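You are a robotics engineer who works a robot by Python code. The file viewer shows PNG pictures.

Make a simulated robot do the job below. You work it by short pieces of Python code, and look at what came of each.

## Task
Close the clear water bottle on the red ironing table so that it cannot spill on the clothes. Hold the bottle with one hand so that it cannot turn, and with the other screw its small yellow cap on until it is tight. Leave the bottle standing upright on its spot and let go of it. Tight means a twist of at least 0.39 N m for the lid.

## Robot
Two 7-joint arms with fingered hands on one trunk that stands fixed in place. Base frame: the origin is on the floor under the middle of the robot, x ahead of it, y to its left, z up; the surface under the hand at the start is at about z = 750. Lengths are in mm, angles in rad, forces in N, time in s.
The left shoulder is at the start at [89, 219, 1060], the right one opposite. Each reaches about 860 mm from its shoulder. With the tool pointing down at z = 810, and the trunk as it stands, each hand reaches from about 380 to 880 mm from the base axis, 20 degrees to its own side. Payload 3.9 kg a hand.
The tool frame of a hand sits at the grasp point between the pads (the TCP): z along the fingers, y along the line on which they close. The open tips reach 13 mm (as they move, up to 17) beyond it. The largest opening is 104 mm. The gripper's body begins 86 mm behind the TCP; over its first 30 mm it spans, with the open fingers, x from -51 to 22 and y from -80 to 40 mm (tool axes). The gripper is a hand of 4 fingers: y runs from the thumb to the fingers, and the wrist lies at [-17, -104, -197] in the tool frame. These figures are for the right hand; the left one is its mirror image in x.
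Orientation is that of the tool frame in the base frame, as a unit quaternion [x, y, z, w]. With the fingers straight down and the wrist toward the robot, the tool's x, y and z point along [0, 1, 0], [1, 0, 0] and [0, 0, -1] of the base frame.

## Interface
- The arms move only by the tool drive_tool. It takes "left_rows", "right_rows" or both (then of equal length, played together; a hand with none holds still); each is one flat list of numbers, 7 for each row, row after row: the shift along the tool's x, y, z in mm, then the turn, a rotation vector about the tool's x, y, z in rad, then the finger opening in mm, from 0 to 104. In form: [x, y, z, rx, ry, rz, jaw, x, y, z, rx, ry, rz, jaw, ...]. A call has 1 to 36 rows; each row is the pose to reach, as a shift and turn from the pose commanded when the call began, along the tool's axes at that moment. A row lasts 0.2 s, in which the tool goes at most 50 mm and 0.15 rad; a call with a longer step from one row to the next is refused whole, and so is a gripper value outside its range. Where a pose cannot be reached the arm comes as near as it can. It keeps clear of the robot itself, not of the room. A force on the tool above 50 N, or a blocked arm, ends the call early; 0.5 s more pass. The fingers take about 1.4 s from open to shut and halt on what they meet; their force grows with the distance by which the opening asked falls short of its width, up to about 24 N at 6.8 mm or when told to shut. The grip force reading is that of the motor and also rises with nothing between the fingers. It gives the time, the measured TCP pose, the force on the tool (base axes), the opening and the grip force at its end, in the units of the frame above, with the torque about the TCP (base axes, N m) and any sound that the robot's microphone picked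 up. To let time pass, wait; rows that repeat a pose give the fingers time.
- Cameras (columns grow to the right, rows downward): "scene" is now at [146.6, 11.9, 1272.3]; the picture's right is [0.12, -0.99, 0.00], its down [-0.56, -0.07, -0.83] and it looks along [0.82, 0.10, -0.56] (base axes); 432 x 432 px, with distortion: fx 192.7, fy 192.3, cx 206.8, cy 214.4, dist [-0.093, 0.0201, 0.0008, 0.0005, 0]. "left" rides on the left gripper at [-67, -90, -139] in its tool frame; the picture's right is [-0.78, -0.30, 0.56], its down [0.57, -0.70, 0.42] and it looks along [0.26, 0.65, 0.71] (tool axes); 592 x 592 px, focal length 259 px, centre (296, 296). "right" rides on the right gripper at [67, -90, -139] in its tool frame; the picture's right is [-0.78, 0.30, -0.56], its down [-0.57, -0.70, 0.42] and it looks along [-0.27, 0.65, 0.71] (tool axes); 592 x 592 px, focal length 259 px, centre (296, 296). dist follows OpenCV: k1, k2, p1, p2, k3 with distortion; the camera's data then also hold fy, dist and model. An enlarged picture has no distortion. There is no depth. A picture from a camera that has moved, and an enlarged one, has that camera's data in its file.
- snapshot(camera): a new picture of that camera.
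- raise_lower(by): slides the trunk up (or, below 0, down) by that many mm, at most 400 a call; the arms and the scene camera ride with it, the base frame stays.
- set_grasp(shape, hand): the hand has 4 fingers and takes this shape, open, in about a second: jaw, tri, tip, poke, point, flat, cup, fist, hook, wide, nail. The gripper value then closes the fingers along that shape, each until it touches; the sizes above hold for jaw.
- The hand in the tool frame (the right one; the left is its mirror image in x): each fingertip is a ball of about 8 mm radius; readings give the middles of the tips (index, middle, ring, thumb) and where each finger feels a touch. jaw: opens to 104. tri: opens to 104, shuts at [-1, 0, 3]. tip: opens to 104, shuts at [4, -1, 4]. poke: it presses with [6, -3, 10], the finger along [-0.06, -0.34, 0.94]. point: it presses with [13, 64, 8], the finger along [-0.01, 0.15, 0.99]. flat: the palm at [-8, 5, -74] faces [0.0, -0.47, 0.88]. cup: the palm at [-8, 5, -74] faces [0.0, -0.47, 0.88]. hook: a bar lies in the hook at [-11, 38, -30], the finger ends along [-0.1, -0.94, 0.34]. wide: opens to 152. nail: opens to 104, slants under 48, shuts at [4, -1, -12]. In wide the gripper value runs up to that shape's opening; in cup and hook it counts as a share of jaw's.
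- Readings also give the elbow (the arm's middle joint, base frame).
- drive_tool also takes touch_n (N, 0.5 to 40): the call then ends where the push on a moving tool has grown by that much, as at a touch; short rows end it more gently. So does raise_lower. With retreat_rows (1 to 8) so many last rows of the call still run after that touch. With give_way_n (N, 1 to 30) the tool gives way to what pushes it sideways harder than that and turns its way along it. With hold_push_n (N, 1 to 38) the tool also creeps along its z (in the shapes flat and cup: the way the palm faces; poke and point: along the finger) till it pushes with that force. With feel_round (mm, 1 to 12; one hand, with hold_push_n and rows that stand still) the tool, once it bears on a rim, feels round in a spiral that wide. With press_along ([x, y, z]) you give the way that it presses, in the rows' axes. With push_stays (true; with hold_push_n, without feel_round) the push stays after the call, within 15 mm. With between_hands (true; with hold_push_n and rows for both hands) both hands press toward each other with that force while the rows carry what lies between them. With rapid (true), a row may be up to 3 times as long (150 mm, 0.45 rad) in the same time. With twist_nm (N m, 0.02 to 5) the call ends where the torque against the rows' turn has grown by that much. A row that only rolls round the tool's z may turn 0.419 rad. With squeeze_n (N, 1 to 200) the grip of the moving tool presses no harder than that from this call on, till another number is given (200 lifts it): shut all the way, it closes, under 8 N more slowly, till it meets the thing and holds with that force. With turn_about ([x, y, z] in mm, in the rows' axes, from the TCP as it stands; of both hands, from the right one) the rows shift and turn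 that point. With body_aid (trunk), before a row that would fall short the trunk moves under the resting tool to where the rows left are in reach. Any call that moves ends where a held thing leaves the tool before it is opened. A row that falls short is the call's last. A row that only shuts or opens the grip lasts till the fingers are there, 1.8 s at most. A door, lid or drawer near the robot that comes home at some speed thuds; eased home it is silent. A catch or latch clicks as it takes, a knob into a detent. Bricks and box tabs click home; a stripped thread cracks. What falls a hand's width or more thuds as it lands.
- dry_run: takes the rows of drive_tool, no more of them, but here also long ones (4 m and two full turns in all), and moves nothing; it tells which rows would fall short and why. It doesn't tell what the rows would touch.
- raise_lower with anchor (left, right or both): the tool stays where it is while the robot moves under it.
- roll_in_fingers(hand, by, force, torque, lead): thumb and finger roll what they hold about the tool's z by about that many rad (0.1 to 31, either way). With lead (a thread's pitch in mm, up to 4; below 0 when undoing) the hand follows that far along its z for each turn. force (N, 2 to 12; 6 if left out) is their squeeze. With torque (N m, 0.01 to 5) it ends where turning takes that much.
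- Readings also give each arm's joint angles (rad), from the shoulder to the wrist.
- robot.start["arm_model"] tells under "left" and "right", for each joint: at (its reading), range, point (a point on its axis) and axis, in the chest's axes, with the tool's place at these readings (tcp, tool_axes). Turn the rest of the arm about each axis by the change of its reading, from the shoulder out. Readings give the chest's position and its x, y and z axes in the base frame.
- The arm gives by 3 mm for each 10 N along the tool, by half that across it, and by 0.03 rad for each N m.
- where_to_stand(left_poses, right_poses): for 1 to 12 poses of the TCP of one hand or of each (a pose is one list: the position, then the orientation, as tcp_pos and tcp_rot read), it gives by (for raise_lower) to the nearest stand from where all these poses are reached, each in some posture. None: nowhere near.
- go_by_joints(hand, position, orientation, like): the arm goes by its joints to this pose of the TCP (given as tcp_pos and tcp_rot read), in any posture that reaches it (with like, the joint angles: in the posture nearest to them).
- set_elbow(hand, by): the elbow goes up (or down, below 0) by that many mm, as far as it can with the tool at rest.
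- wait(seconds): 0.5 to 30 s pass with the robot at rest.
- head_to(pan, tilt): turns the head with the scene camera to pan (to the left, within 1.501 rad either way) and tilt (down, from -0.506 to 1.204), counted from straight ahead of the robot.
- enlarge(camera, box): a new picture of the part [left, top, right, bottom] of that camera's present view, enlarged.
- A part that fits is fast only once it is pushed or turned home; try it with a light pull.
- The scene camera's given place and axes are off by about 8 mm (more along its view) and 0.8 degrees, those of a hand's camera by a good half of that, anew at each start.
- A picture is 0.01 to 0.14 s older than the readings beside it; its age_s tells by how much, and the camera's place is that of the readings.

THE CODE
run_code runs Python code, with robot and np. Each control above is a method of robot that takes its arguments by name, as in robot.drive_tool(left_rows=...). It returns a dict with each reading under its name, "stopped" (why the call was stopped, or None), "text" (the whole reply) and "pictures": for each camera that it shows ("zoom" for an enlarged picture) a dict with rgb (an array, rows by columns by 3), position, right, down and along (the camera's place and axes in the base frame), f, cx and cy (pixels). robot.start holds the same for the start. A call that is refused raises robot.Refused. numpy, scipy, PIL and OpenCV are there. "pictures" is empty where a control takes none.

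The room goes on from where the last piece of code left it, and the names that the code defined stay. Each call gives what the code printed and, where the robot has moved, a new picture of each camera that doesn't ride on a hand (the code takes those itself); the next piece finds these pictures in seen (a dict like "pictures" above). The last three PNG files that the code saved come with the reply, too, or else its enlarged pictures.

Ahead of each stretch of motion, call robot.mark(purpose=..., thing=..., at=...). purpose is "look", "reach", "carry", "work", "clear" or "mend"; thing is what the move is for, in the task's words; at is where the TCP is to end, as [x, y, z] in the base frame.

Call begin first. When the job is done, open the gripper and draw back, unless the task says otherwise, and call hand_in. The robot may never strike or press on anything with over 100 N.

Request:
begin()

```text
The code runs in /workdir/runs/start0.
time: 0.0
left_tcp_pos: [530.1, 294.5, 1185.5]
left_tcp_rot: [0.708, 0.707, 0.0, 0.0]
left_contact_force: [-0.1, 0.5, 0.1]
left_torque: [-0.01, 0.0, -0.01]
left_opening: 103.6
left_grip_force: 0.1
left_shape: jaw
left_fingertips: [[-12.2, 59.1, 2.8], [11.2, 59.7, 3.8], [35.2, 59.1, -0.1], [0.0, -59.8, 1.5]]
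left_joint angles: [1.225, 1.204, -0.195, 1.852, 1.33, -2.011, 0.7]
left_elbow: [271.8, 442.7, 1092.6]
right_tcp_pos: [617.9, -98.7, 1108.9]
right_tcp_rot: [0.707, 0.707, 0.0, -0.001]
right_contact_force: [0.4, 0.5, 0.2]
right_torque: [-0.03, -0.07, 0.0]
right_opening: 103.5
right_grip_force: 0.1
right_shape: jaw
right_fingertips: [[12.1, 58.0, 3.4], [-10.9, 60.1, 4.4], [-35.7, 59.8, -0.1], [-0.8, -59.7, 1.1]]
right_joint angles: [1.676, 0.991, -0.925, 1.375, -1.834, 1.606, -2.431]
right_elbow: [324.3, -361.0, 1159.3]
trunk travel left (down, up): [-500.0, 440.0]
chest position: [-0.8, 0.6, 1046.6]
chest axes: [[1.0, -0.0002, -0.0002], [0.0002, 1.0, -0.0001], [0.0002, 0.0001, 1.0]]
head pan, tilt: [0.122, 0.599]
at 0 s; pictures: scene
```

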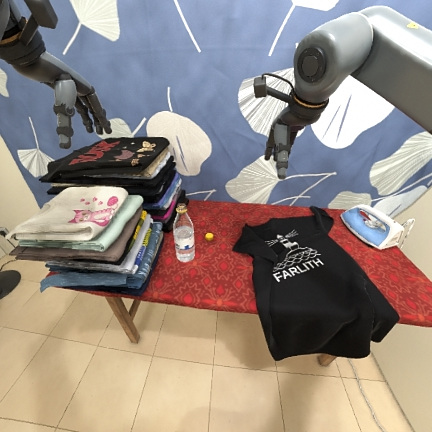

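```python
import pickle
from PIL import Image
print(robot.start.keys())
print(robot.start["arm_model"])
sc=robot.start["pictures"]["scene"]
print({k:v for k,v in sc.items() if k!='rgb'})
z=robot.enlarge(camera="scene",box=[160,195,232,267])
print(z["text"])
Z0=z["pictures"]["zoom"]
print({k:v for k,v in Z0.items() if k!='rgb'}, Z0['rgb'].shape)
Image.fromarray(Z0['rgb']).save("z0.png")
L0=robot.snapshot(camera="left")["pictures"]["left"]
R0=robot.snapshot(camera="right")["pictures"]["right"]
Image.fromarray(L0['rgb']).save("l0.png")
Image.fromarray(R0['rgb']).save("r0.png")
print({k:v for k,v in L0.items() if k!='rgb'})
print({k:v for k,v in R0.items() if k!='rgb'})
```

```text
dict_keys(['stopped', 'text', 'time', 'left_tcp_pos', 'left_tcp_rot', 'left_contact_force', 'left_torque', 'left_opening', 'left_grip_force', 'left_shape', 'left_fingertips', 'left_joint angles', 'left_elbow', 'right_tcp_pos', 'right_tcp_rot', 'right_contact_force', 'right_torque', 'right_opening', 'right_grip_force', 'right_shape', 'right_fingertips', 'right_joint angles', 'right_elbow', 'trunk travel left (down, up)', 'chest position', 'chest axes', 'head pan, tilt', 'pictures', 'arm_model'])
{'left': {'at': [1.22452, 1.20393, -0.196, 1.85127, 1.33046, -2.0101, 0.69953], 'range': [[-1.15192, 2.96706], [-0.40143, 2.56563], [-2.56563, 2.56563], [0.03491, 2.51327], [-2.86234, 2.86234], [-2.00713, 2.00713], [-3.00197, 3.00197]], 'point': [[69.8, 153.5, 0.1], [89.1, 219.0, 13.1], [139.6, 289.5, 15.8], [271.5, 442.9, 46.0], [324.5, 399.5, 136.0], [425.0, 311.6, 335.1], [458.1, 311.6, 291.2]], 'axis': [[0.0001, -0.9553, -0.2956], [0.3392, -0.278, 0.8987], [-0.5818, -0.8127, -0.0319], [0.6591, -0.4481, -0.604], [-0.297, 0.5828, -0.7564], [-0.5143, -0.7651, -0.3876], [-0.6019, 0.0001, 0.7986]], 'slides':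 [False, False, False, False, False, False, False], 'tcp': [529.5, 294.8, 138.6], 'tool_axes': [[0.0001, 1.0, 0.0], [1.0, -0.0001, 0.0001], [0.0001, 0.0, -1.0]]}, 'right': {'at': [1.67482, 0.99152, -0.92485, 1.37584, -1.83504, 1.6057, -2.43072], 'range': [[-1.15192, 2.96706], [-0.40143, 2.56563], [-2.56563, 2.56563], [0.03491, 2.51327], [-2.86234, 2.86234], [-2.00713, 2.00713], [-3.00197, 3.00197]], 'point': [[69.8, -153.6, 0.1], [90.2, -216.4, 21.7], [156.7, -267.2, 44.7], [325.0, -362.5, 111.5], [408.5, -313.0, 169.5], [511.7, -115.3, 257.4], [544.8, -115.2, 213.5]], 'axis': [[-0.0001, -0.9554, 0.2955], [0.1041, -0.2939, -0.9502], [0.766, -0.5856, 0.265], [-0.4649, -0.22, 0.8576], [0.5838, 0.652, 0.4838], [-0.521, 0.7579, -0.3926], [0.6018, 0.0, -0.7986]], 'slides': [False, False, False, False, False, False, False], 'tcp': [616.1, -98.4, 60.9], 'tool_axes': [[0.0, 1.0, 0.0001], [1.0, 0.0, 0.0], [0.0, 0.0001, -1.0]]}}
{'position': array([ 146.6,   11.9, 1272.3]), 'right': array([ 0.122 , -0.9925,  0.    ]), 'down': array([-0.5598, -0.0688, -0.8258]), 'along': array([ 0.8196,  0.1007, -0.564 ]), 'f': 192.7, 'cx': 206.8, 'cy': 214.4, 'fy': 192.3, 'dist': array([-0.093 ,  0.0201,  0.0008,  0.0005,  0.    ]), 'model': 'radial', 'age_s': 0.028}
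5.92 times; it has an f, cx and cy of its own
{'position': array([ 146.6,   11.9, 1272.3]), 'right': array([ 0.122 , -0.9925,  0.    ]), 'down': array([-0.5598, -0.0688, -0.8258]), 'along': array([ 0.8196,  0.1007, -0.564 ]), 'f': 1141.5, 'cx': 281.1, 'cy': 115.9, 'age_s': 0.028} (432, 432, 3)
{'position': array([ 440.7,  227.1, 1325.3]), 'right': array([-0.2962, -0.7762, -0.5566]), 'down': array([-0.7017,  0.5721, -0.4244]), 'along': array([ 0.6479,  0.2649, -0.7141]), 'f': 258.6, 'cx': 296.0, 'cy': 296.0, 'age_s': 0.039}
{'position': array([ 526.9,  -30.4, 1248.2]), 'right': array([ 0.2958, -0.7768,  0.5559]), 'down': array([-0.7021, -0.5715, -0.4248]), 'along': array([ 0.6477, -0.2647, -0.7144]), 'f': 258.6, 'cx': 296.0, 'cy': 296.0, 'age_s': 0.037}
at 0 s; pictures: z0.png, l0.png, r0.png
```

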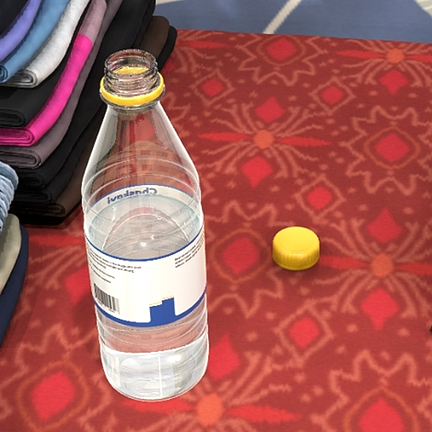

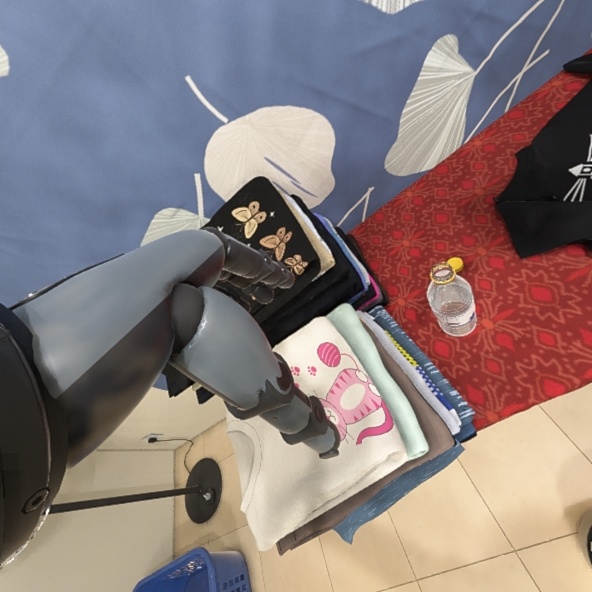

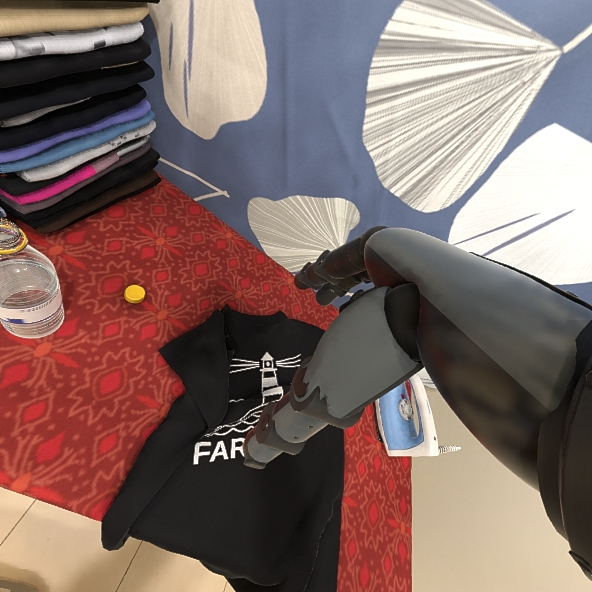

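```python
def zoom(cam,box,name):
    z=robot.enlarge(camera=cam,box=box)["pictures"]["zoom"]
    Image.fromarray(z['rgb']).save(name)
    print(name,{k:v for k,v in z.items() if k!='rgb'}, z['rgb'].shape)
    return z
ZL=zoom("left",[400,245,500,345],"zl.png")
ZR=zoom("right",[0,195,160,355],"zr.png")
ZS=zoom("scene",[0,120,230,350],"zs.png")
```

```text
zl.png {'position': array([ 440.7,  227.1, 1325.3]), 'right': array([-0.2962, -0.7762, -0.5566]), 'down': array([-0.7017,  0.5721, -0.4244]), 'along': array([ 0.6479,  0.2649, -0.7141]), 'f': 1530.9, 'cx': -615.7, 'cy': 301.9, 'age_s': 0.039} (592, 592, 3)
zr.png {'position': array([ 526.9,  -30.4, 1248.2]), 'right': array([ 0.2958, -0.7768,  0.5559]), 'down': array([-0.7021, -0.5715, -0.4248]), 'along': array([ 0.6477, -0.2647, -0.7144]), 'f': 956.8, 'cx': 1095.2, 'cy': 373.7, 'age_s': 0.037} (592, 592, 3)
zs.png {'position': array([ 146.6,   11.9, 1272.3]), 'right': array([ 0.122 , -0.9925,  0.    ]), 'down': array([-0.5598, -0.0688, -0.8258]), 'along': array([ 0.8196,  0.1007, -0.564 ]), 'f': 323.4, 'cx': 389.9, 'cy': 177.4, 'age_s': 0.028} (432, 432, 3)
at 0 s; pictures: zl.png, zr.png, zs.png
```

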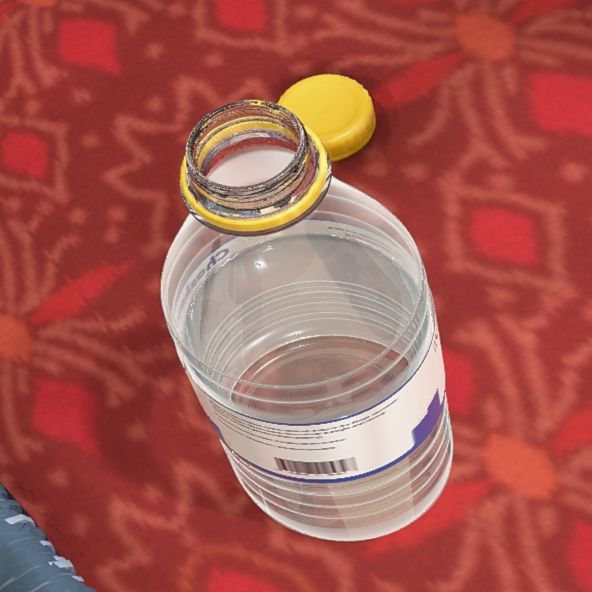

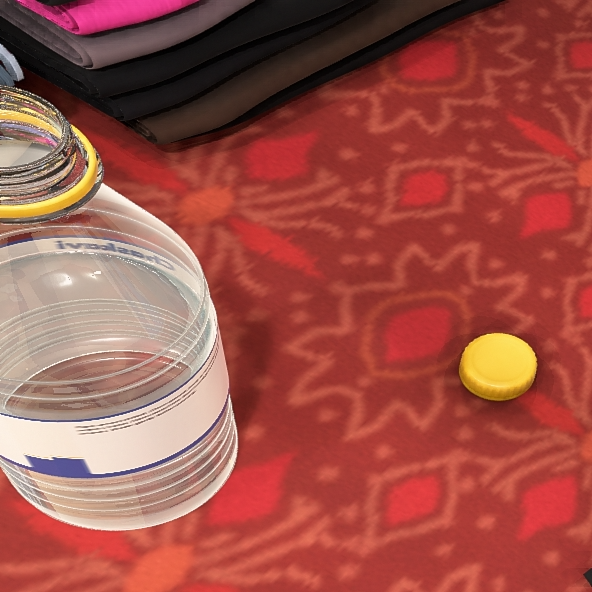

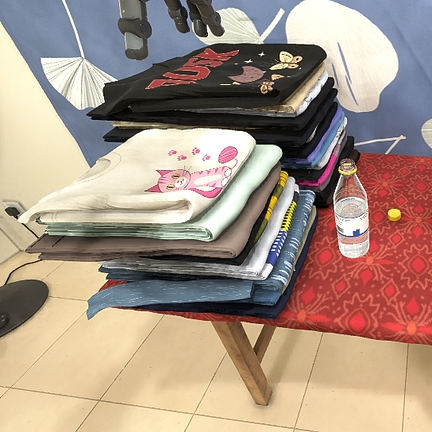

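```python
from scipy.spatial.transform import Rotation as Rot
import cv2
np.set_printoptions(precision=3,suppress=True)
def ray(c,u,v):
    if 'dist' in c:
        K=np.array([[c['f'],0,c['cx']],[0,c['fy'],c['cy']],[0,0,1]])
        x,y=cv2.undistortPoints(np.array([[[u,v]]],float),K,c['dist'])[0,0]
    else:
        x=(u-c['cx'])/c['f'];y=(v-c['cy'])/c['f']
    d=c['along']+x*c['right']+y*c['down']
    return np.array(c['position'],float),d/np.linalg.norm(d)
def tri(obs):
    A=np.zeros((3,3));b=np.zeros(3);rs=[]
    for c,u,v in obs:
        o,d=ray(c,u,v);M=np.eye(3)-np.outer(d,d);A+=M;b+=M@o;rs.append((o,M))
    p=np.linalg.solve(A,b)
    return p,[round(float(np.linalg.norm(M@(p-o))),1) for o,M in rs]
def onz(c,u,v,z):
    o,d=ray(c,u,v);return o+d*(z-o[2])/d[2]
def proj(c,p):
    q=np.array(p,float)-c['position'];x=q@c['right']/(q@c['along']);y=q@c['down']/(q@c['along'])
    if 'dist' in c:
        k1,k2,p1,p2,k3=c['dist'];r2=x*x+y*y;g=1+k1*r2+k2*r2*r2
        x,y=x*g+2*p1*x*y+p2*(r2+2*x*x),y*g+p1*(r2+2*y*y)+2*p2*x*y
        return np.array([c['cx']+c['f']*x,c['cy']+c['fy']*y])
    return np.array([c['cx']+c['f']*x,c['cy']+c['f']*y])
print('cap',tri([(Z0,296,240),(ZL,326,108),(ZR,499,359)]))
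print('cap LR',tri([(ZL,326,108),(ZR,499,359)]))
print('mouth',tri([(Z0,131,62),(ZL,246,146)]), tri([(Z0,131,62),(ZL,246,146),(ZR,12,125)]))
print('dot1',tri([(Z0,208,408),(ZL,520,467),(ZR,160,572)]),tri([(ZL,520,467),(ZR,160,572)]))
print('dot2',tri([(Z0,263,139),(ZR,208,204)]))
print('dot3',tri([(Z0,383,263),(ZL,484,38)]))
for c,pts in [(Z0,[(296,240),(208,408),(263,139),(383,263)]),(ZL,[(326,108),(520,467),(484,38)]),(ZR,[(499,359),(160,572),(208,204)])]:
    print([onz(c,u,v,750) for u,v in pts])
```

```text
cap (array([745.62 ,  72.541, 763.452]), [5.2, 6.7, 2.1])
cap LR (array([740.28 ,  71.716, 779.107]), [2.2, 2.2])
mouth (array([639.764, 146.822, 964.157]), [5.0, 5.0]) (array([641.056, 146.624, 962.967]), [5.3, 4.8, 0.6])
dot1 (array([608.525, 108.986, 744.269]), [6.0, 8.1, 2.3]) (array([606.97 , 106.622, 761.651]), [3.1, 3.1])
dot2 (array([657.739, 103.161, 919.969]), [23.1, 23.1])
dot3 (array([748.876,  11.748, 743.337]), [3.8, 3.8])
[array([754.026,  76.023, 750.   ]), array([596.969, 110.694, 750.   ]), array([871.831, 115.373, 750.   ]), array([737.407,  14.42 , 750.   ])]
[array([758.879,  63.572, 750.   ]), array([613.611, 104.844, 750.   ]), array([748.087,  10.807, 750.   ])]
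[array([750.971,  77.399, 750.   ]), array([605.775, 108.836, 750.   ]), array([741.773, 209.939, 750.   ])]
at 0 s; pictures: none, as the robot has not moved
```

```python
ZS2=zoom("scene",[100,160,220,305],"zs2.png")
ZL2=zoom("left",[300,240,530,470],"zl2.png")
ZR2=zoom("right",[0,120,240,360],"zr2.png")
```

```text
zs2.png {'position': array([ 146.6,   11.9, 1272.3]), 'right': array([ 0.122, -0.993,  0.   ]), 'down': array([-0.56 , -0.069, -0.826]), 'along': array([ 0.82 ,  0.101, -0.564]), 'f': 548.3, 'cx': 356.3, 'cy': 160.9, 'age_s': 0.028} (432, 432, 3)
zl2.png {'position': array([ 440.7,  227.1, 1325.3]), 'right': array([-0.296, -0.776, -0.557]), 'down': array([-0.702,  0.572, -0.424]), 'along': array([ 0.648,  0.265, -0.714]), 'f': 665.6, 'cx': -10.3, 'cy': 144.1, 'age_s': 0.039} (592, 592, 3)
zr2.png {'position': array([ 526.9,  -30.4, 1248.2]), 'right': array([ 0.296, -0.777,  0.556]), 'down': array([-0.702, -0.572, -0.425]), 'along': array([ 0.648, -0.265, -0.714]), 'f': 637.9, 'cx': 730.1, 'cy': 434.1, 'age_s': 0.037} (592, 592, 3)
at 0 s; pictures: zs2.png, zl2.png, zr2.png
```

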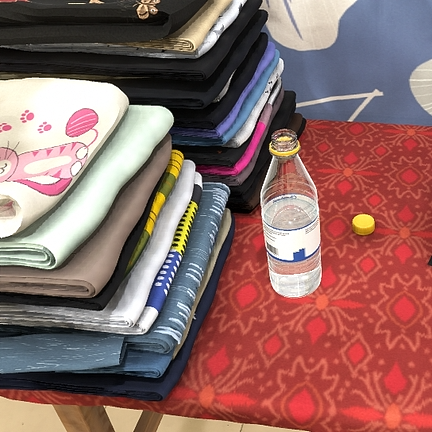

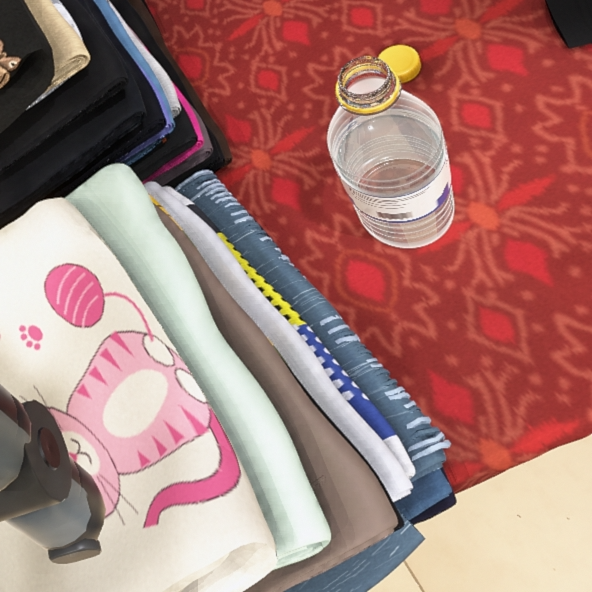

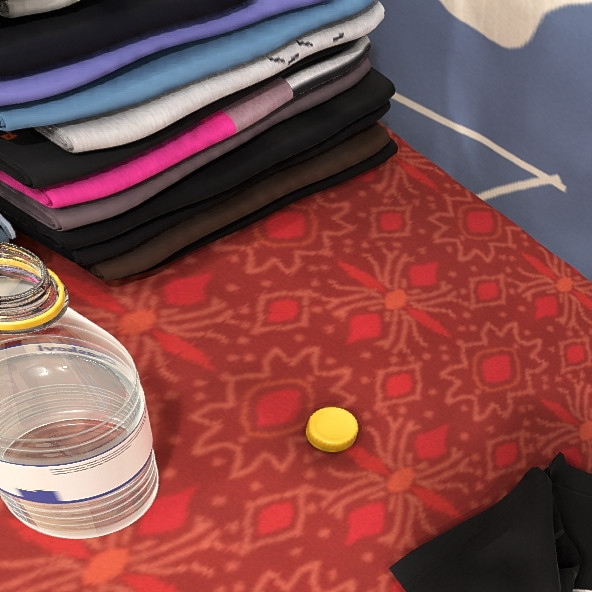

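```python
pts={
'yarn':[(ZS2,81,121),(ZL2,75,295)],
'green near':[(ZS2,52,262),(ZL2,325,545)],
'green far':[(ZS2,168,112),(ZL2,120,167)],
'blue far':[(ZS2,226,187),(ZL2,205,172)],
'blue near':[(ZS2,172,350),(ZL2,445,450)],
'yel/blue':[(ZS2,172,249),(ZL2,303,323)],
'navy near':[(ZS2,163,399),(ZL2,455,503)],
'white near':[(ZS2,140,331),(ZL2,410,490)],
'brown near':[(ZS2,95,293),(ZL2,395,525)],
'far stack corner':[(ZS2,250,212),(ZL2,230,163),(ZR2,112,284)],
'dot':[(ZL2,260,160),(ZR2,140,320)],
'dot far':[(ZL2,272,7),(ZR2,395,299),(Z0,263,139)],
'dot3':[(ZL2,468,28),(ZR2,400,479),(Z0,383,263)],
'pink corner':[(ZS2,237,175),(ZL2,200,148),(ZR2,50,203)],
}
for k,o in pts.items(): print(k,tri(o))
print('table edge',onz(ZS2,200,411,750),onz(ZS2,430,428,750),onz(ZL2,590,435,750))
print('back edge',onz(ZR2,400,140,750),onz(ZR2,590,280,750))
print('shirt', onz(ZR2,390,570,755),onz(ZR2,535,470,755))
print('far stack far corner', onz(ZR2,397,155,750))
```

```text
yarn (array([607.76 , 348.165, 985.965]), [9.9, 9.9])
green near (array([457.648, 303.46 , 935.39 ]), [10.6, 10.6])
green far (array([679.814, 290.981, 961.624]), [8.6, 8.6])
blue far (array([721.604, 254.219, 824.431]), [8.4, 8.4])
blue near (array([483.977, 234.621, 794.365]), [11.4, 11.4])
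yel/blue (array([571.826, 259.438, 851.354]), [12.0, 12.0])
navy near (array([462.087, 248.252, 737.501]), [9.8, 9.8])
white near (array([473.387, 260.365, 829.951]), [7.0, 7.0])
brown near (array([455.929, 273.733, 902.933]), [9.9, 9.9])
far stack corner (array([751.247, 234.924, 758.634]), [10.0, 10.0, 1.1])
dot (array([740.277, 204.981, 762.508]), [2.7, 2.7])
dot far (array([874.428, 111.698, 753.993]), [7.6, 1.7, 6.0])
dot3 (array([743.526,  13.987, 749.706]), [5.9, 2.9, 3.9])
pink corner (array([737.629, 244.977, 834.124]), [6.6, 7.3, 1.1])
table edge [440.585 207.478 750.   ] [451.076 -23.895 750.   ] [471.108 151.117 750.   ]
back edge [1032.586  217.252  750.   ] [1037.641   -0.553  750.   ]
shirt [679.352 -17.994 755.   ] [808.008 -62.588 755.   ]
far stack far corner [1013.91   207.486  750.   ]
at 0 s; pictures: none, as the robot has not moved
```

```python
ZH=zoom("scene",[235,30,385,190],"zh.png")
ZH2=zoom("scene",[0,0,160,160],"zh2.png")
AM=robot.start['arm_model']
def fk(side,q,chest=np.array([-0.8,0.6,1046.6])):
    m=AM[side];R=np.eye(3);t=np.zeros(3);P=[];A=[]
    for i in range(7):
        a=np.array(m['axis'][i]);a/=np.linalg.norm(a);p=np.array(m['point'][i])
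        P.append(R@p+t+chest);A.append(R@a)
        Ri=Rot.from_rotvec(a*(q[i]-m['at'][i])).as_matrix()
        t=t+R@(p-Ri@p);R=R@Ri
    return R@np.array(m['tcp'])+t+chest,R@np.array(m['tool_axes']).T,np.array(P),np.array(A)
for s in ['left','right']:
    p,R,P,A=fk(s,robot.start[s+'_joint angles']);print(p,R,P,sep='\n')
def Rdown(phi):
    c,s=np.cos(np.radians(phi)),np.sin(np.radians(phi))
    return np.array([[-s,c,0],[c,s,0],[0,0,-1.]]).T
def Rside(psi,pitch=0):
    c,s=np.cos(np.radians(psi)),np.sin(np.radians(psi))
    R=np.array([[0,0,-1.],[-s,c,0],[c,s,0]]).T
    return R@Rot.from_rotvec([0,np.radians(pitch),0]).as_matrix()
def Q(R): return Rot.from_matrix(R).as_quat().tolist()
for phi in [30,35,40,45,50,55,60]:
    r=robot.where_to_stand(right_poses=[[750,73,763]+Q(Rdown(phi))])
    print(phi,r['text'])
for phi in [-45,-30,-15,60,75,90,100]:
    r=robot.where_to_stand(right_poses=[[640,146,965]+Q(Rdown(phi))])
    print('neck',phi,r['text'])
for psi in [0,-15,-30]:
    r=robot.where_to_stand(left_poses=[[640,146,845]+Q(Rside(psi)),[550,146,845]+Q(Rside(psi))])
    print('left',psi,r['text'])
```

```text
zh.png {'position': array([ 146.6,   11.9, 1272.3]), 'right': array([ 0.122, -0.993,  0.   ]), 'down': array([-0.56 , -0.069, -0.826]), 'along': array([ 0.82 ,  0.101, -0.564]), 'f': 454.9, 'cx': -53.1, 'cy': 489.8, 'age_s': 0.028} (432, 432, 3)
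zh2.png {'position': array([ 146.6,   11.9, 1272.3]), 'right': array([ 0.122, -0.993,  0.   ]), 'down': array([-0.56 , -0.069, -0.826]), 'along': array([ 0.82 ,  0.101, -0.564]), 'f': 446.8, 'cx': 540.1, 'cy': 560.1, 'age_s': 0.028} (432, 432, 3)
[ 528.366  295.442 1185.713]
[[-0.     1.     0.001]
 [ 1.     0.     0.   ]
 [ 0.     0.001 -1.   ]]
[[  69.     154.1   1046.7  ]
 [  88.303  219.597 1059.709]
 [ 138.808  290.093 1062.435]
 [ 270.686  443.495 1092.719]
 [ 323.516  400.073 1182.808]
 [ 423.622  312.141 1382.092]
 [ 456.775  312.169 1338.232]]
[ 615.121  -97.436 1107.979]
[[-0.001  1.    -0.   ]
 [ 1.     0.001  0.001]
 [ 0.001 -0.    -1.   ]]
[[  69.    -153.    1046.7  ]
 [  89.398 -215.793 1068.323]
 [ 155.918 -266.536 1091.391]
 [ 324.235 -361.689 1158.356]
 [ 407.69  -312.195 1216.426]
 [ 510.772 -114.507 1304.492]
 [ 543.863 -114.362 1260.585]]
30 by: None
35 by: None
40 by: None
45 by: None
50 by: None
55 by: None
60 by: None
neck -45 by: None
neck -30 by: 100.0
neck -15 by: 100.0
neck 60 by: 100.0
neck 75 by: 100.0
neck 90 by: None
neck 100 by: None
left 0 by: 0.0
left -15 by: 0.0
left -30 by: 0.0
at 0 s; pictures: scene, zh.png, zh2.png
```

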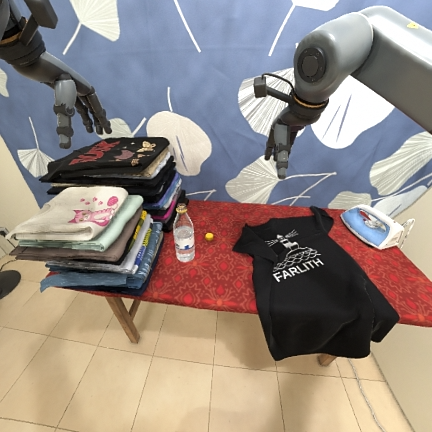

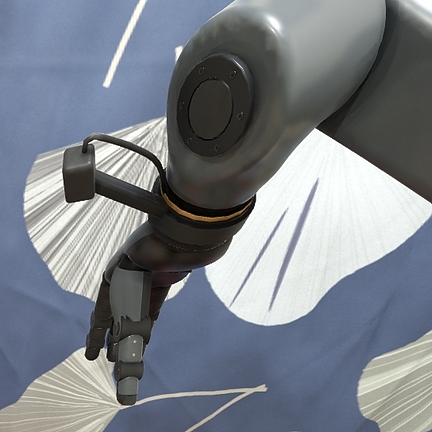

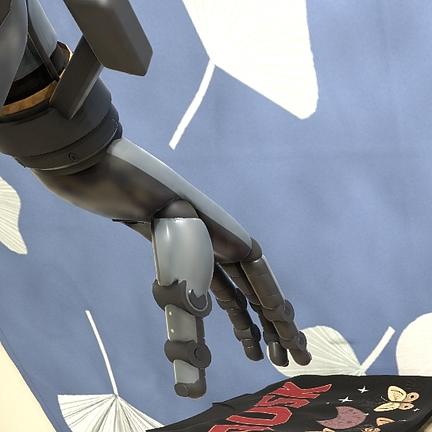

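```python
for phi in [25,30,35,40,45,50,55,60]:
    r=robot.where_to_stand(left_poses=[[750,73,763]+Q(Rdown(phi))])
    print('cap',phi,r['text'])
for phi in [-120,-105,-90,-75,-60,-30,0,30,45,60,75,90,105]:
    r=robot.where_to_stand(left_poses=[[640,146,965]+Q(Rdown(phi))])
    print('neck',phi,r['text'])
def RsideR(psi):
    c,s=np.cos(np.radians(psi)),np.sin(np.radians(psi))
    return np.array([[0,0,1.],[s,-c,0],[c,s,0]]).T
for psi in [50,60,70,80,90]:
    R=RsideR(psi)
    r=robot.where_to_stand(right_poses=[[640,146,845]+Q(R),list(np.array([640,146,845])-250*R[:,2])+Q(R)])
    print('right',psi,np.linalg.det(R),r['text'])
from scipy.optimize import least_squares
def ik(side,p,R,q0,chest=np.array([-0.8,0.6,1046.6]),w=0.3,elb=None):
    rg=np.array(AM[side]['range'])
    q0=np.clip(q0,rg[:,0]+1e-4,rg[:,1]-1e-4)
    def f(q):
        pp,RR,P,A=fk(side,q,chest)
        e=[pp-p,300*Rot.from_matrix(RR@R.T).as_rotvec(),w*(q-q0)]
        if elb is not None: e.append(0.02*(P[3]-elb))
        return np.concatenate(e)
    s=least_squares(f,q0,bounds=(rg[:,0],rg[:,1]))
    pp,RR,P,A=fk(side,s.x,chest)
    return s.x,np.linalg.norm(pp-p),np.linalg.norm(Rot.from_matrix(RR@R.T).as_rotvec()),P
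for phi in [25,35,45,55]:
    q,e,er,P=ik('left',np.array([750,73,763.]),Rdown(phi),np.array(robot.start['left_joint angles']))
    print(phi,q,round(e,1),round(er,3),P[3],P[5])
print(onz(sc,168,140,1050),tri([(sc,166,138),(L0,262,177)]),tri([(sc,150,148),(L0,275,242)]))
```

```text
cap 25 by: -100.0
cap 30 by: -100.0
cap 35 by: -100.0
cap 40 by: -100.0
cap 45 by: None
cap 50 by: None
cap 55 by: None
cap 60 by: None
neck -120 by: None
neck -105 by: 100.0
neck -90 by: 100.0
neck -75 by: 100.0
neck -60 by: 100.0
neck -30 by: 0.0
neck 0 by: 0.0
neck 30 by: 0.0
neck 45 by: 0.0
neck 60 by: 0.0
neck 75 by: 100.0
neck 90 by: 100.0
neck 105 by: 100.0
right 50 1.0 by: 0.0
right 60 1.0 by: 0.0
right 70 0.9999999999999999 by: 0.0
right 80 0.9999999999999999 by: 0.0
right 90 1.0 by: -100.0
25 [ 1.144  0.346 -1.036  1.023  0.514 -1.339  1.343] 0.0 0.0 [357.949 239.848 953.125] [648.207  44.067 959.51 ]
35 [ 1.194  0.288 -1.074  0.922  0.529 -1.411  1.492] 0.0 0.0 [361.87  218.849 961.544] [654.776  26.833 959.51 ]
45 [ 1.257  0.21  -1.116  0.777  0.574 -1.464  1.624] 0.0 0.0 [364.202 191.608 972.492] [664.239  11.001 959.511]
55 [ 1.355  0.093 -1.216  0.534  0.706 -1.47   1.733] 0.0 0.0 [362.106 150.577 989.616] [676.304  -2.947 959.512]
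[1093.454  321.07  1050.   ] (array([ 961.995,  283.191, 1092.019]), [3.8, 3.8]) (array([ 789.087,  303.214, 1087.163]), [13.4, 13.4])
at 0 s; pictures: scene
```

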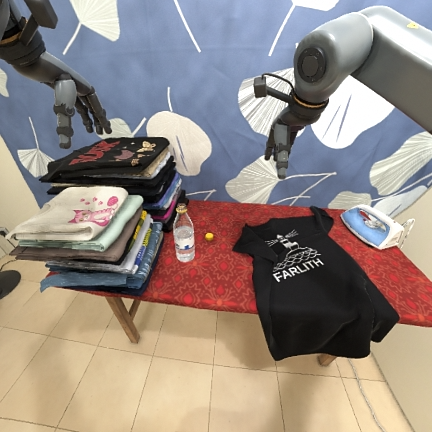

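```python
ST=dict(robot.start)
def pose(side,st=None):
    st=st or ST
    return np.array(st[side+'_tcp_pos'],float),Rot.from_quat(st[side+'_tcp_rot']).as_matrix()
CMD={s:pose(s) for s in ['left','right']}
def rows_from(p0,R0,poses,jaws):
    out=[]
    for (p,R),j in zip(poses,jaws):
        out+=list(R0.T@(np.array(p)-p0))+list(Rot.from_matrix(R0.T@R).as_rotvec())+[float(j)]
    return [float(v) for v in out]
for phi in [40,45,50,55]:
    L=rows_from(*CMD['left'],[([690,70,1100],Rdown(phi)),([745,60,900],Rdown(phi)),([750,73,763],Rdown(phi))],[60]*3)
    Rr=rows_from(*CMD['right'],[([560,-150,950],RsideR(70))]*3,[104]*3)
    r=robot.dry_run(left_rows=L,right_rows=Rr)
    print(phi,r['text'])
for phi in [45]:
    L=rows_from(*CMD['right'],[([690,0,1000],Rdown(phi)),([745,60,900],Rdown(phi)),([750,73,763],Rdown(phi))],[60]*3)
    r=robot.dry_run(right_rows=L)
    print('right',phi,r['text'])
print(r.keys())
```

```text
40 every row is in reach
left fingertips at the last pose, as now bent (base frame): [[803.0, 102.0, 760.0], [789.0, 121.0, 759.0], [773.0, 139.0, 763.0], [704.0, 35.0, 762.0]]
right fingertips at the last pose, as now bent (base frame): [[615.0, -167.0, 961.0], [616.0, -167.0, 938.0], [614.0, -170.0, 914.0], [503.0, -128.0, 949.0]]
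45 every row is in reach
left fingertips at the last pose, as now bent (base frame): [[800.0, 107.0, 760.0], [784.0, 124.0, 759.0], [767.0, 141.0, 763.0], [707.0, 31.0, 762.0]]
right fingertips at the last pose, as now bent (base frame): [[615.0, -167.0, 961.0], [616.0, -167.0, 938.0], [614.0, -170.0, 914.0], [503.0, -128.0, 949.0]]
50 every row is in reach
left fingertips at the last pose, as now bent (base frame): [[797.0, 111.0, 760.0], [780.0, 127.0, 759.0], [761.0, 142.0, 763.0], [711.0, 28.0, 762.0]]
right fingertips at the last pose, as now bent (base frame): [[615.0, -167.0, 961.0], [616.0, -167.0, 938.0], [614.0, -170.0, 914.0], [503.0, -128.0, 949.0]]
55 every row is in reach
left fingertips at the last pose, as now bent (base frame): [[793.0, 115.0, 760.0], [775.0, 129.0, 759.0], [755.0, 143.0, 763.0], [715.0, 24.0, 762.0]]
right fingertips at the last pose, as now bent (base frame): [[615.0, -167.0, 961.0], [616.0, -167.0, 938.0], [614.0, -170.0, 914.0], [503.0, -128.0, 949.0]]
right 45 right hand would fall short: row 1, 2, 3 (row 1: joint 7 at its end (1 is at the shoulder); short by 50.0 mm and 0.244 rad; another posture of the arm reaches the last pose; with body_aid the robot looks for a place from which the rows are in reach)
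right fingertips at the last pose, as now bent (base frame): [[782.0, 123.0, 759.0], [799.0, 107.0, 758.0], [815.0, 90.0, 762.0], [706.0, 30.0, 761.0]]
dict_keys(['stopped', 'text', 'right hand would fall short', 'right fingertips at the last pose, as now bent (base frame)', 'pictures'])
at 0 s; pictures: scene
```

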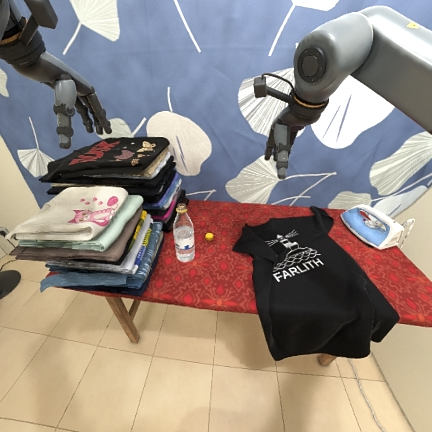

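```python
from scipy.interpolate import CubicSpline
from scipy.spatial.transform import Slerp
def ease(t):
    t=np.clip(t,0,1);return 0.5-0.5*np.cos(np.pi*t)
def path(pts,R0,R1,n,t0=0,t1=1,r0=0,r1=1):
    pts=np.array(pts,float);d=np.r_[0,np.cumsum(np.linalg.norm(np.diff(pts,axis=0),axis=1)+1e-6)];d/=d[-1]
    cs=CubicSpline(d,pts,bc_type='natural') if len(pts)>2 else (lambda s:pts[0]+s*(pts[1]-pts[0]))
    sl=Slerp([0,1],Rot.from_matrix([R0,R1]));out=[]
    for i in range(1,n+1):
        t=i/n
        out.append((cs(ease((t-t0)/(t1-t0))),sl(float(ease((t-r0)/(r1-r0)))).as_matrix()))
    return out
def steps(p0,R0,ps):
    a=[(p0,R0)]+ps
    return max(np.linalg.norm(a[i+1][0]-a[i][0]) for i in range(len(ps))),max(np.linalg.norm(Rot.from_matrix(a[i][1].T@a[i+1][1]).as_rotvec()) for i in range(len(ps)))
def spheres(side,q,chest=np.array([-0.8,0.6,1046.6])):
    p,R,P,A=fk(side,q,chest);sg=1 if side=='right' else -1;S=[]
    for t in np.linspace(0,1,6): S.append((P[1]+t*(P[3]-P[1]),55,'upper'))
    for t in np.linspace(0,1,10): S.append((P[4]+t*(P[5]-P[4]),47,'fore'))
    S.append((P[3],55,'elbow'))
    for v,r,nm in [([-17,-104,-197],48,'wrist'),([-17,-75,-157],42,'flange'),([-15,-45,-115],38,'palm'),([-15,0,-90],38,'palm'),([67,-95,-145],24,'cam'),([0,-58,-45],16,'thumb'),([0,-60,0],10,'thumb'),([12,60,0],11,'f'),([-35,60,0],11,'f'),([12,55,-45],14,'f'),([-35,55,-45],14,'f')]:
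        S.append((p+R@(np.array(v)*[sg,1,1]),r,nm))
    return S
BOT=np.array([640,146.])
def dbox(c,lo,hi): return np.linalg.norm(np.maximum(np.maximum(np.array(lo)-c,c-np.array(hi)),0))
def dbottle(c):
    r=np.linalg.norm(c[:2]-BOT);zs=np.linspace(750,965,44);rs=np.interp(zs,[750,880,935,945,965],[35,35,17,20,15])
    return np.min(np.hypot(np.maximum(r-rs,0),c[2]-zs))
def clear(S):
    o={}
    for nm,f in [('bottle',dbottle),('near',lambda c:min(dbox(c,[450,235,750],[725,600,850]),dbox(c,[450,270,750],[725,600,1000]))),('far',lambda c:dbox(c,[735,215,750],[1020,600,1100])),('table',lambda c:dbox(c,[445,-800,700],[1040,700,757]))]:
        o[nm]=min((round(f(c)-r),n) for c,r,n in S)
    return o
def sim(side,q,ps):
    out=[]
    for p,R in ps:
        q,e,er,P=ik(side,p,R,np.array(q));out.append((q,e,er,P))
    return out
N=24
PL=path([CMD['left'][0],[650,130,1130],[730,66,1010],[747,68,880]],CMD['left'][1],Rdown(48),N,0.1,1,0.15,0.9)
PR=path([CMD['right'][0],[590,-150,985],[560,-120,865]],CMD['right'][1],RsideR(72),N,0,0.9,0,0.9)
print(steps(*CMD['left'],PL),steps(*CMD['right'],PR))
sl_=sim('left',ST['left_joint angles'],PL);sr_=sim('right',ST['right_joint angles'],PR)
for i in range(0,N,2):
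    i+=1
    SL=spheres('left',sl_[i][0]);SR=spheres('right',sr_[i][0])
    dm=min((round(np.linalg.norm(a-b)-ra-rb),na,nb) for a,ra,na in SL for b,rb,nb in SR)
    print(i,'L',sl_[i][0],round(sl_[i][1],1),clear(SL));print('   R',sr_[i][0],round(sr_[i][1],1),sr_[i][3][3],clear(SR)['table'],dm)
dn=path([[747,68,880],[750,73,763]],Rdown(48),Rdown(48),5)
for s in sim('left',sl_[-1][0],dn): print(s[0],s[1],s[3][3],clear(spheres('left',s[0])))
rowsL=rows_from(*CMD['left'],PL,np.linspace(104,56,N));rowsR=rows_from(*CMD['right'],PR,[104]*N)
print(robot.dry_run(left_rows=rowsL,right_rows=rowsR)['text'])
```

```text
(np.float64(37.39325003718914), np.float64(0.07312747324596224)) (np.float64(18.295524015555817), np.float64(0.11571452471280888))
1 L [ 1.23   1.203 -0.203  1.847  1.33  -2.007  0.698] 0.0 {'bottle': (245, 'f'), 'near': (147, 'elbow'), 'far': (157, 'f'), 'table': (324, 'elbow')}
   R [ 1.648  1.013 -0.911  1.392 -1.822  1.579 -2.418] 0.0 [ 321.462 -369.026 1153.106] (335, 'f') (244, 'cam', 'cam')
3 L [ 1.243  1.19  -0.221  1.843  1.32  -2.004  0.707] 0.0 {'bottle': (241, 'f'), 'near': (144, 'elbow'), 'far': (154, 'f'), 'table': (322, 'elbow')}
   R [ 1.557  1.088 -0.869  1.478 -1.785  1.499 -2.359] 0.0 [ 309.851 -392.282 1137.354] (318, 'f') (258, 'cam', 'cam')
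5 L [ 1.296  1.136 -0.3    1.825  1.268 -2.002  0.768] 0.0 {'bottle': (227, 'f'), 'near': (133, 'elbow'), 'far': (139, 'f'), 'table': (319, 'elbow')}
   R [ 1.403  1.202 -0.805  1.597 -1.725  1.35  -2.281] 0.0 [ 286.137 -425.115 1114.29 ] (291, 'f') (264, 'cam', 'cam')
7 L [ 1.379  1.039 -0.428  1.776  1.173 -2.004  0.878] 0.0 {'bottle': (207, 'f'), 'near': (117, 'elbow'), 'far': (113, 'f'), 'table': (315, 'elbow')}
   R [ 1.188  1.337 -0.729  1.724 -1.643  1.117 -2.208] 0.0 [ 248.619 -458.981 1090.622] (256, 'f') (264, 'cam', 'cam')
9 L [ 1.469  0.904 -0.579  1.672  1.055 -1.999  1.015] 0.0 {'bottle': (186, 'f'), 'near': (101, 'elbow'), 'far': (84, 'f'), 'table': (313, 'elbow')}
   R [ 0.929  1.463 -0.662  1.832 -1.542  0.805 -2.163] 0.0 [ 204.809 -484.475 1073.553] (217, 'f') (264, 'cam', 'cam')
11 L [ 1.541  0.746 -0.726  1.504  0.94  -1.969  1.154] 0.0 {'bottle': (163, 'thumb'), 'near': (88, 'elbow'), 'far': (51, 'f'), 'table': (309, 'elbow')}
   R [ 0.664  1.523 -0.617  1.906 -1.436  0.468 -2.172] 0.0 [ 171.597 -497.598 1057.331] (176, 'f') (270, 'cam', 'cam')
13 L [ 1.579  0.582 -0.857  1.285  0.848 -1.901  1.282] 0.0 {'bottle': (129, 'f'), 'near': (75, 'elbow'), 'far': (51, 'f'), 'table': (300, 'elbow')}
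   R [ 0.399  1.438 -0.542  1.936 -1.33   0.213 -2.292] 0.0 [ 153.018 -500.581 1014.421] (137, 'f') (236, 'thumb', 'f')
15 L [ 1.581  0.435 -0.957  1.064  0.789 -1.817  1.395] 0.0 {'bottle': (103, 'f'), 'near': (68, 'elbow'), 'far': (70, 'f'), 'table': (260, 'f')}
   R [ 0.145  1.147 -0.388  1.921 -1.26   0.159 -2.543] 0.0 [ 128.245 -479.56   923.46 ] (104, 'f') (197, 'thumb', 'f')
17 L [ 1.545  0.341 -1.021  0.929  0.752 -1.754  1.496] 0.0 {'bottle': (92, 'f'), 'near': (65, 'elbow'), 'far': (75, 'f'), 'table': (202, 'f')}
   R [ 0.004  0.824 -0.291  1.885 -1.206  0.217 -2.806] 0.0 [  98.551 -428.951  844.148] (80, 'f') (174, 'thumb', 'f')
19 L [ 1.491  0.299 -1.059  0.879  0.725 -1.713  1.572] 0.0 {'bottle': (75, 'palm'), 'near': (59, 'elbow'), 'far': (72, 'f'), 'table': (154, 'f')}
   R [-0.059  0.629 -0.249  1.855 -1.164  0.272 -2.97 ] 0.0 [  80.424 -387.145  807.467] (56, 'flange') (165, 'thumb', 'f')
21 L [ 1.446  0.288 -1.08   0.871  0.708 -1.68   1.606] 0.0 {'bottle': (65, 'palm'), 'near': (54, 'elbow'), 'far': (69, 'f'), 'table': (123, 'f')}
   R [-0.073  0.575 -0.234  1.845 -1.166  0.294 -3.002] 0.0 [  75.85  -374.394  799.016] (49, 'flange') (164, 'thumb', 'f')
23 L [ 1.43   0.286 -1.087  0.872  0.701 -1.666  1.614] 0.0 {'bottle': (63, 'palm'), 'near': (52, 'elbow'), 'far': (68, 'f'), 'table': (112, 'f')}
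   R [-0.073  0.575 -0.234  1.845 -1.166  0.294 -3.002] 0.0 [  75.849 -374.388  799.012] (49, 'flange') (164, 'thumb', 'f')
[ 1.414  0.283 -1.095  0.87   0.695 -1.651  1.623] 5.838496012322414e-06 [ 376.516  197.773 1024.009] {'bottle': (60, 'palm'), 'near': (51, 'elbow'), 'far': (68, 'f'), 'table': (101, 'f')}
[ 1.376  0.269 -1.117  0.855  0.679 -1.608  1.643] 2.643209554535217e-05 [ 374.394  197.411 1011.026] {'bottle': (56, 'palm'), 'near': (50, 'elbow'), 'far': (66, 'f'), 'table': (72, 'f')}
[ 1.335  0.244 -1.148  0.814  0.663 -1.547  1.663] 6.804677053177245e-05 [370.989 193.8   996.148] {'bottle': (45, 'fore'), 'near': (55, 'elbow'), 'far': (65, 'f'), 'table': (35, 'f')}
[ 1.307  0.213 -1.176  0.76   0.654 -1.49   1.676] 9.837464318757788e-05 [367.56  187.741 985.09 ] {'bottle': (40, 'fore'), 'near': (61, 'elbow'), 'far': (63, 'f'), 'table': (6, 'f')}
[ 1.297  0.198 -1.187  0.733  0.652 -1.466  1.68 ] 5.172925867497667e-05 [366.048 184.474 981.117] {'bottle': (39, 'fore'), 'near': (65, 'elbow'), 'far': (63, 'f'), 'table': (-5, 'f')}
every row is in reach
left fingertips at the last pose, as now bent (base frame): [[795.0, 104.0, 877.0], [779.0, 121.0, 876.0], [761.0, 137.0, 880.0], [707.0, 24.0, 879.0]]
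right fingertips at the last pose, as now bent (base frame): [[616.0, -135.0, 876.0], [617.0, -135.0, 853.0], [615.0, -138.0, 829.0], [502.0, -100.0, 864.0]]
at 0 s; pictures: scene
```

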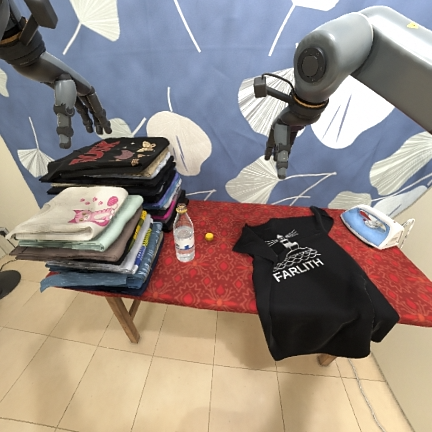

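```python
for psi in [45,55,65,75,85,95]:
    R=RsideR(psi);g=np.array([640,146,845.]);h=g-265*R[:,2]+[0,0,20]
    if psi<70: h=np.array([520,-100,865.])
    PR=path([CMD['right'][0],(CMD['right'][0]+h)/2+[0,-40,0],h],CMD['right'][1],R,20)
    P2=path([h,g-100*R[:,2],g],R,R,10)
    s=sim('right',ST['right_joint angles'],PR+P2)
    print(psi,h,s[19][0],s[19][3][3],'\n    ',s[-1][0],s[-1][3][3],round(max(x[1] for x in s),1),'min q6',round(min(x[0][5] for x in s),2))
    print('   ',robot.dry_run(right_rows=rows_from(*CMD['right'],PR+P2,[104]*30))['text'].split('\n')[0])
```

```text
45 [ 520. -100.  865.] [-0.387  0.126 -0.136  2.243 -2.862  0.289 -1.751] [ -18.752 -251.411  770.188] 
     [ 0.174 -0.401 -0.358  1.241 -2.007 -0.359 -3.002] [137.127 -97.349 792.587] 11.7 min q6 -0.36
    right hand would fall short: row 24, 25, 26, 27, 28, 29, 30 (row 24: the arm would meet the robot's body; short by 38.0 mm and 0.0 rad; another posture of the arm reaches the last pose; with body_aid the robot looks for a place from which the rows are in reach)
55 [ 520. -100.  865.] [-0.252  0.543 -0.149  2.226 -2.862  0.267 -1.351] [  22.317 -367.492  798.894] 
     [ 0.138 -0.401 -0.185  1.445 -2.862  0.099 -2.21 ] [ 130.799 -102.517  788.675] 1.2 min q6 0.1
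    right hand would fall short: row 26, 27, 28, 29, 30 (row 26: the arm would meet the robot's body; short by 11.0 mm and 0.0 rad; another posture of the arm reaches the last pose; with body_aid the robot looks for a place from which the rows are in reach)
65 [ 520. -100.  865.] [-0.127  0.858 -0.224  2.134 -2.646  0.11  -1.278] [  63.611 -437.34   851.07 ] 
     [ 0.308 -0.069 -0.341  1.463 -2.862  0.193 -1.798] [ 182.69  -186.104  779.903] 0.0 min q6 0.11
    every row is in reach
75 [ 571.413 -109.97   865.   ] [-0.011  0.549 -0.235  1.781 -1.171  0.362 -3.002] [  94.557 -367.582  796.09 ] 
     [ 0.446  0.122 -0.61   1.29  -1.412 -0.004 -2.943] [ 221.499 -228.805  795.943] 0.0 min q6 -0.02
    every row is in reach
85 [ 616.904 -117.992  865.   ] [ 0.202  0.267  0.052  1.466 -1.404  0.86  -3.002] [ 160.392 -296.63   779.907] 
     [ 0.42  -0.024 -0.349  1.225 -1.568  0.378 -3.002] [ 213.41  -194.476  792.937] 3.5 min q6 0.38
    right hand would fall short: row 26, 27, 28, 29, 30 (row 26: joint 7 at its end (1 is at the shoulder); short by 43.0 mm and 0.0 rad; another posture of the arm reaches the last pose; with body_aid the robot looks for a place from which the rows are in reach)
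95 [ 663.096 -117.992  865.   ] [ 0.463  0.176  0.251  1.172 -1.573  1.163 -3.002] [ 232.509 -267.061  806.573] 
     [ 0.493 -0.025 -0.266  1.15  -1.569  0.608 -3.002] [ 232.577 -193.085  804.026] 11.7 min q6 0.61
    right hand would fall short: row 17, 18, 19, 20, 21, 22, 23, 24, 25, 26, 27, 28, 29, 30 (row 17: joint 7 at its end (1 is at the shoulder); short by 9.0 mm and 0.052 rad; another posture of the arm reaches the last pose; with body_aid the robot looks for a place from which the rows are in reach)
at 0 s; pictures: scene
```

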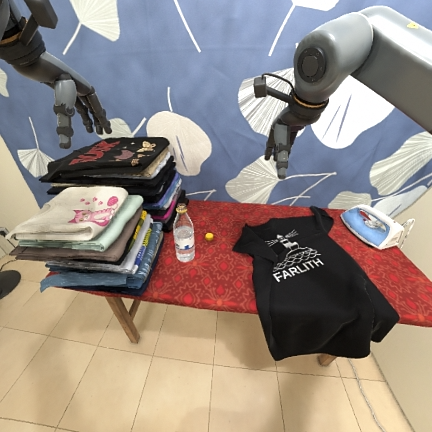

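```python
def RsR(psi,pitch):
    R=RsideR(psi)@Rot.from_rotvec([0,-np.radians(pitch),0]).as_matrix()
    return R
print(RsR(75,15))
for pitch in [10,15,20]:
  for psi in [68,75,82]:
    R=RsR(psi,pitch);g=np.array([640,146,845.]);u=RsideR(psi)[:,2];h=g-255*u+[0,0,35]
    PR=path([CMD['right'][0],(CMD['right'][0]+h)/2+[0,-40,0],h],CMD['right'][1],R,16)
    P2=path([h,g-100*u+[0,0,8],g],R,R,8)
    s=sim('right',ST['right_joint angles'],PR+P2)
    print(pitch,psi,h,s[15][0],s[15][3][3],'\n    ',s[-1][0],s[-1][3][3],round(max(x[1] for x in s),1),'min q6',round(min(x[0][5] for x in s),2))
    print('   ',robot.dry_run(right_rows=rows_from(*CMD['right'],PR+P2,[104]*24))['text'].split('\n')[0])
```

```text
[[ 0.067  0.966  0.25 ]
 [ 0.25  -0.259  0.933]
 [ 0.966  0.    -0.259]]
10 68 [544.475 -90.432 880.   ] [ 0.097  1.044 -0.301  2.126 -2.552  0.288 -1.236] [ 120.527 -466.85   897.316] 
     [ 0.359 -0.025 -0.338  1.531 -2.862  0.43  -1.84 ] [ 197.859 -196.883  785.096] 0.0 min q6 0.29
    every row is in reach
10 75 [ 574.001 -100.311  880.   ] [ 0.17   0.983 -0.45   1.867 -1.332  0.146 -2.548] [ 138.176 -453.556  883.356] 
     [ 0.461  0.127 -0.425  1.444 -2.526  0.369 -1.969] [ 228.348 -233.991  800.125] 0.0 min q6 0.11
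    every row is in reach
10 82 [ 604.511 -106.518  880.   ] [ 0.242  0.825 -0.384  1.677 -1.114  0.398 -2.874] [ 162.016 -422.903  856.156] 
     [ 0.61   0.312 -0.626  1.338 -2.067  0.243 -2.148] [ 266.295 -274.086  832.696] 0.0 min q6 0.12
    every row is in reach
15 68 [544.475 -90.432 880.   ] [ 0.178  1.145 -0.348  2.162 -2.589  0.373 -1.134] [ 135.462 -479.142  925.948] 
     [ 0.309 -0.182 -0.223  1.55  -2.862  0.548 -2.096] [ 180.036 -157.286  784.319] 0.0 min q6 0.37
    right hand would fall short: row 24 (row 24: the arm would meet the robot's body; short by 11.0 mm and 0.0 rad; another posture of the arm reaches the last pose; with body_aid the robot looks for a place from which the rows are in reach)
15 75 [ 574.001 -100.311  880.   ] [ 0.475  1.312 -0.766  1.905 -1.655 -0.005 -1.942] [ 175.664 -487.599  982.362] 
     [ 0.567  0.259 -0.532  1.504 -2.695  0.467 -1.651] [ 256.61  -263.56   822.665] 0.0 min q6 -0.0
    every row is in reach
15 82 [ 604.511 -106.518  880.   ] [ 0.299  0.937 -0.449  1.701 -1.175  0.368 -2.761] [ 171.541 -442.134  883.71 ] 
     [ 0.646  0.34  -0.616  1.388 -2.271  0.357 -1.955] [ 275.068 -279.888  841.934] 0.0 min q6 0.2
    every row is in reach
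20 68 [544.475 -90.432 880.   ] [ 0.287  1.246 -0.425  2.188 -2.587  0.447 -1.062] [ 151.583 -487.971  957.955] 
     [ 0.259 -0.401 -0.061  1.553 -2.862  0.643 -2.437] [ 159.265 -103.158  796.134] 3.1 min q6 0.45
    right hand would fall short: row 22, 23, 24 (row 22: the arm would meet the robot's body; short by 9.0 mm and 0.0 rad; another posture of the arm reaches the last pose; with body_aid the robot looks for a place from which the rows are in reach)
20 75 [ 574.001 -100.311  880.   ] [ 0.446  1.292 -0.635  1.936 -1.929  0.178 -1.709] [ 174.11 -487.    978.05] 
     [ 0.673  0.355 -0.629  1.535 -2.744  0.562 -1.483] [ 281.177 -282.053  848.335] 0.0 min q6 0.18
    every row is in reach
20 82 [ 604.511 -106.518  880.   ] [ 0.375  1.047 -0.526  1.722 -1.246  0.348 -2.633] [ 181.95  -457.675  914.283] 
     [ 0.709  0.389 -0.656  1.425 -2.381  0.449 -1.808] [ 289.002 -288.679  858.428] 0.0 min q6 0.26
    every row is in reach
at 0 s; pictures: scene
```

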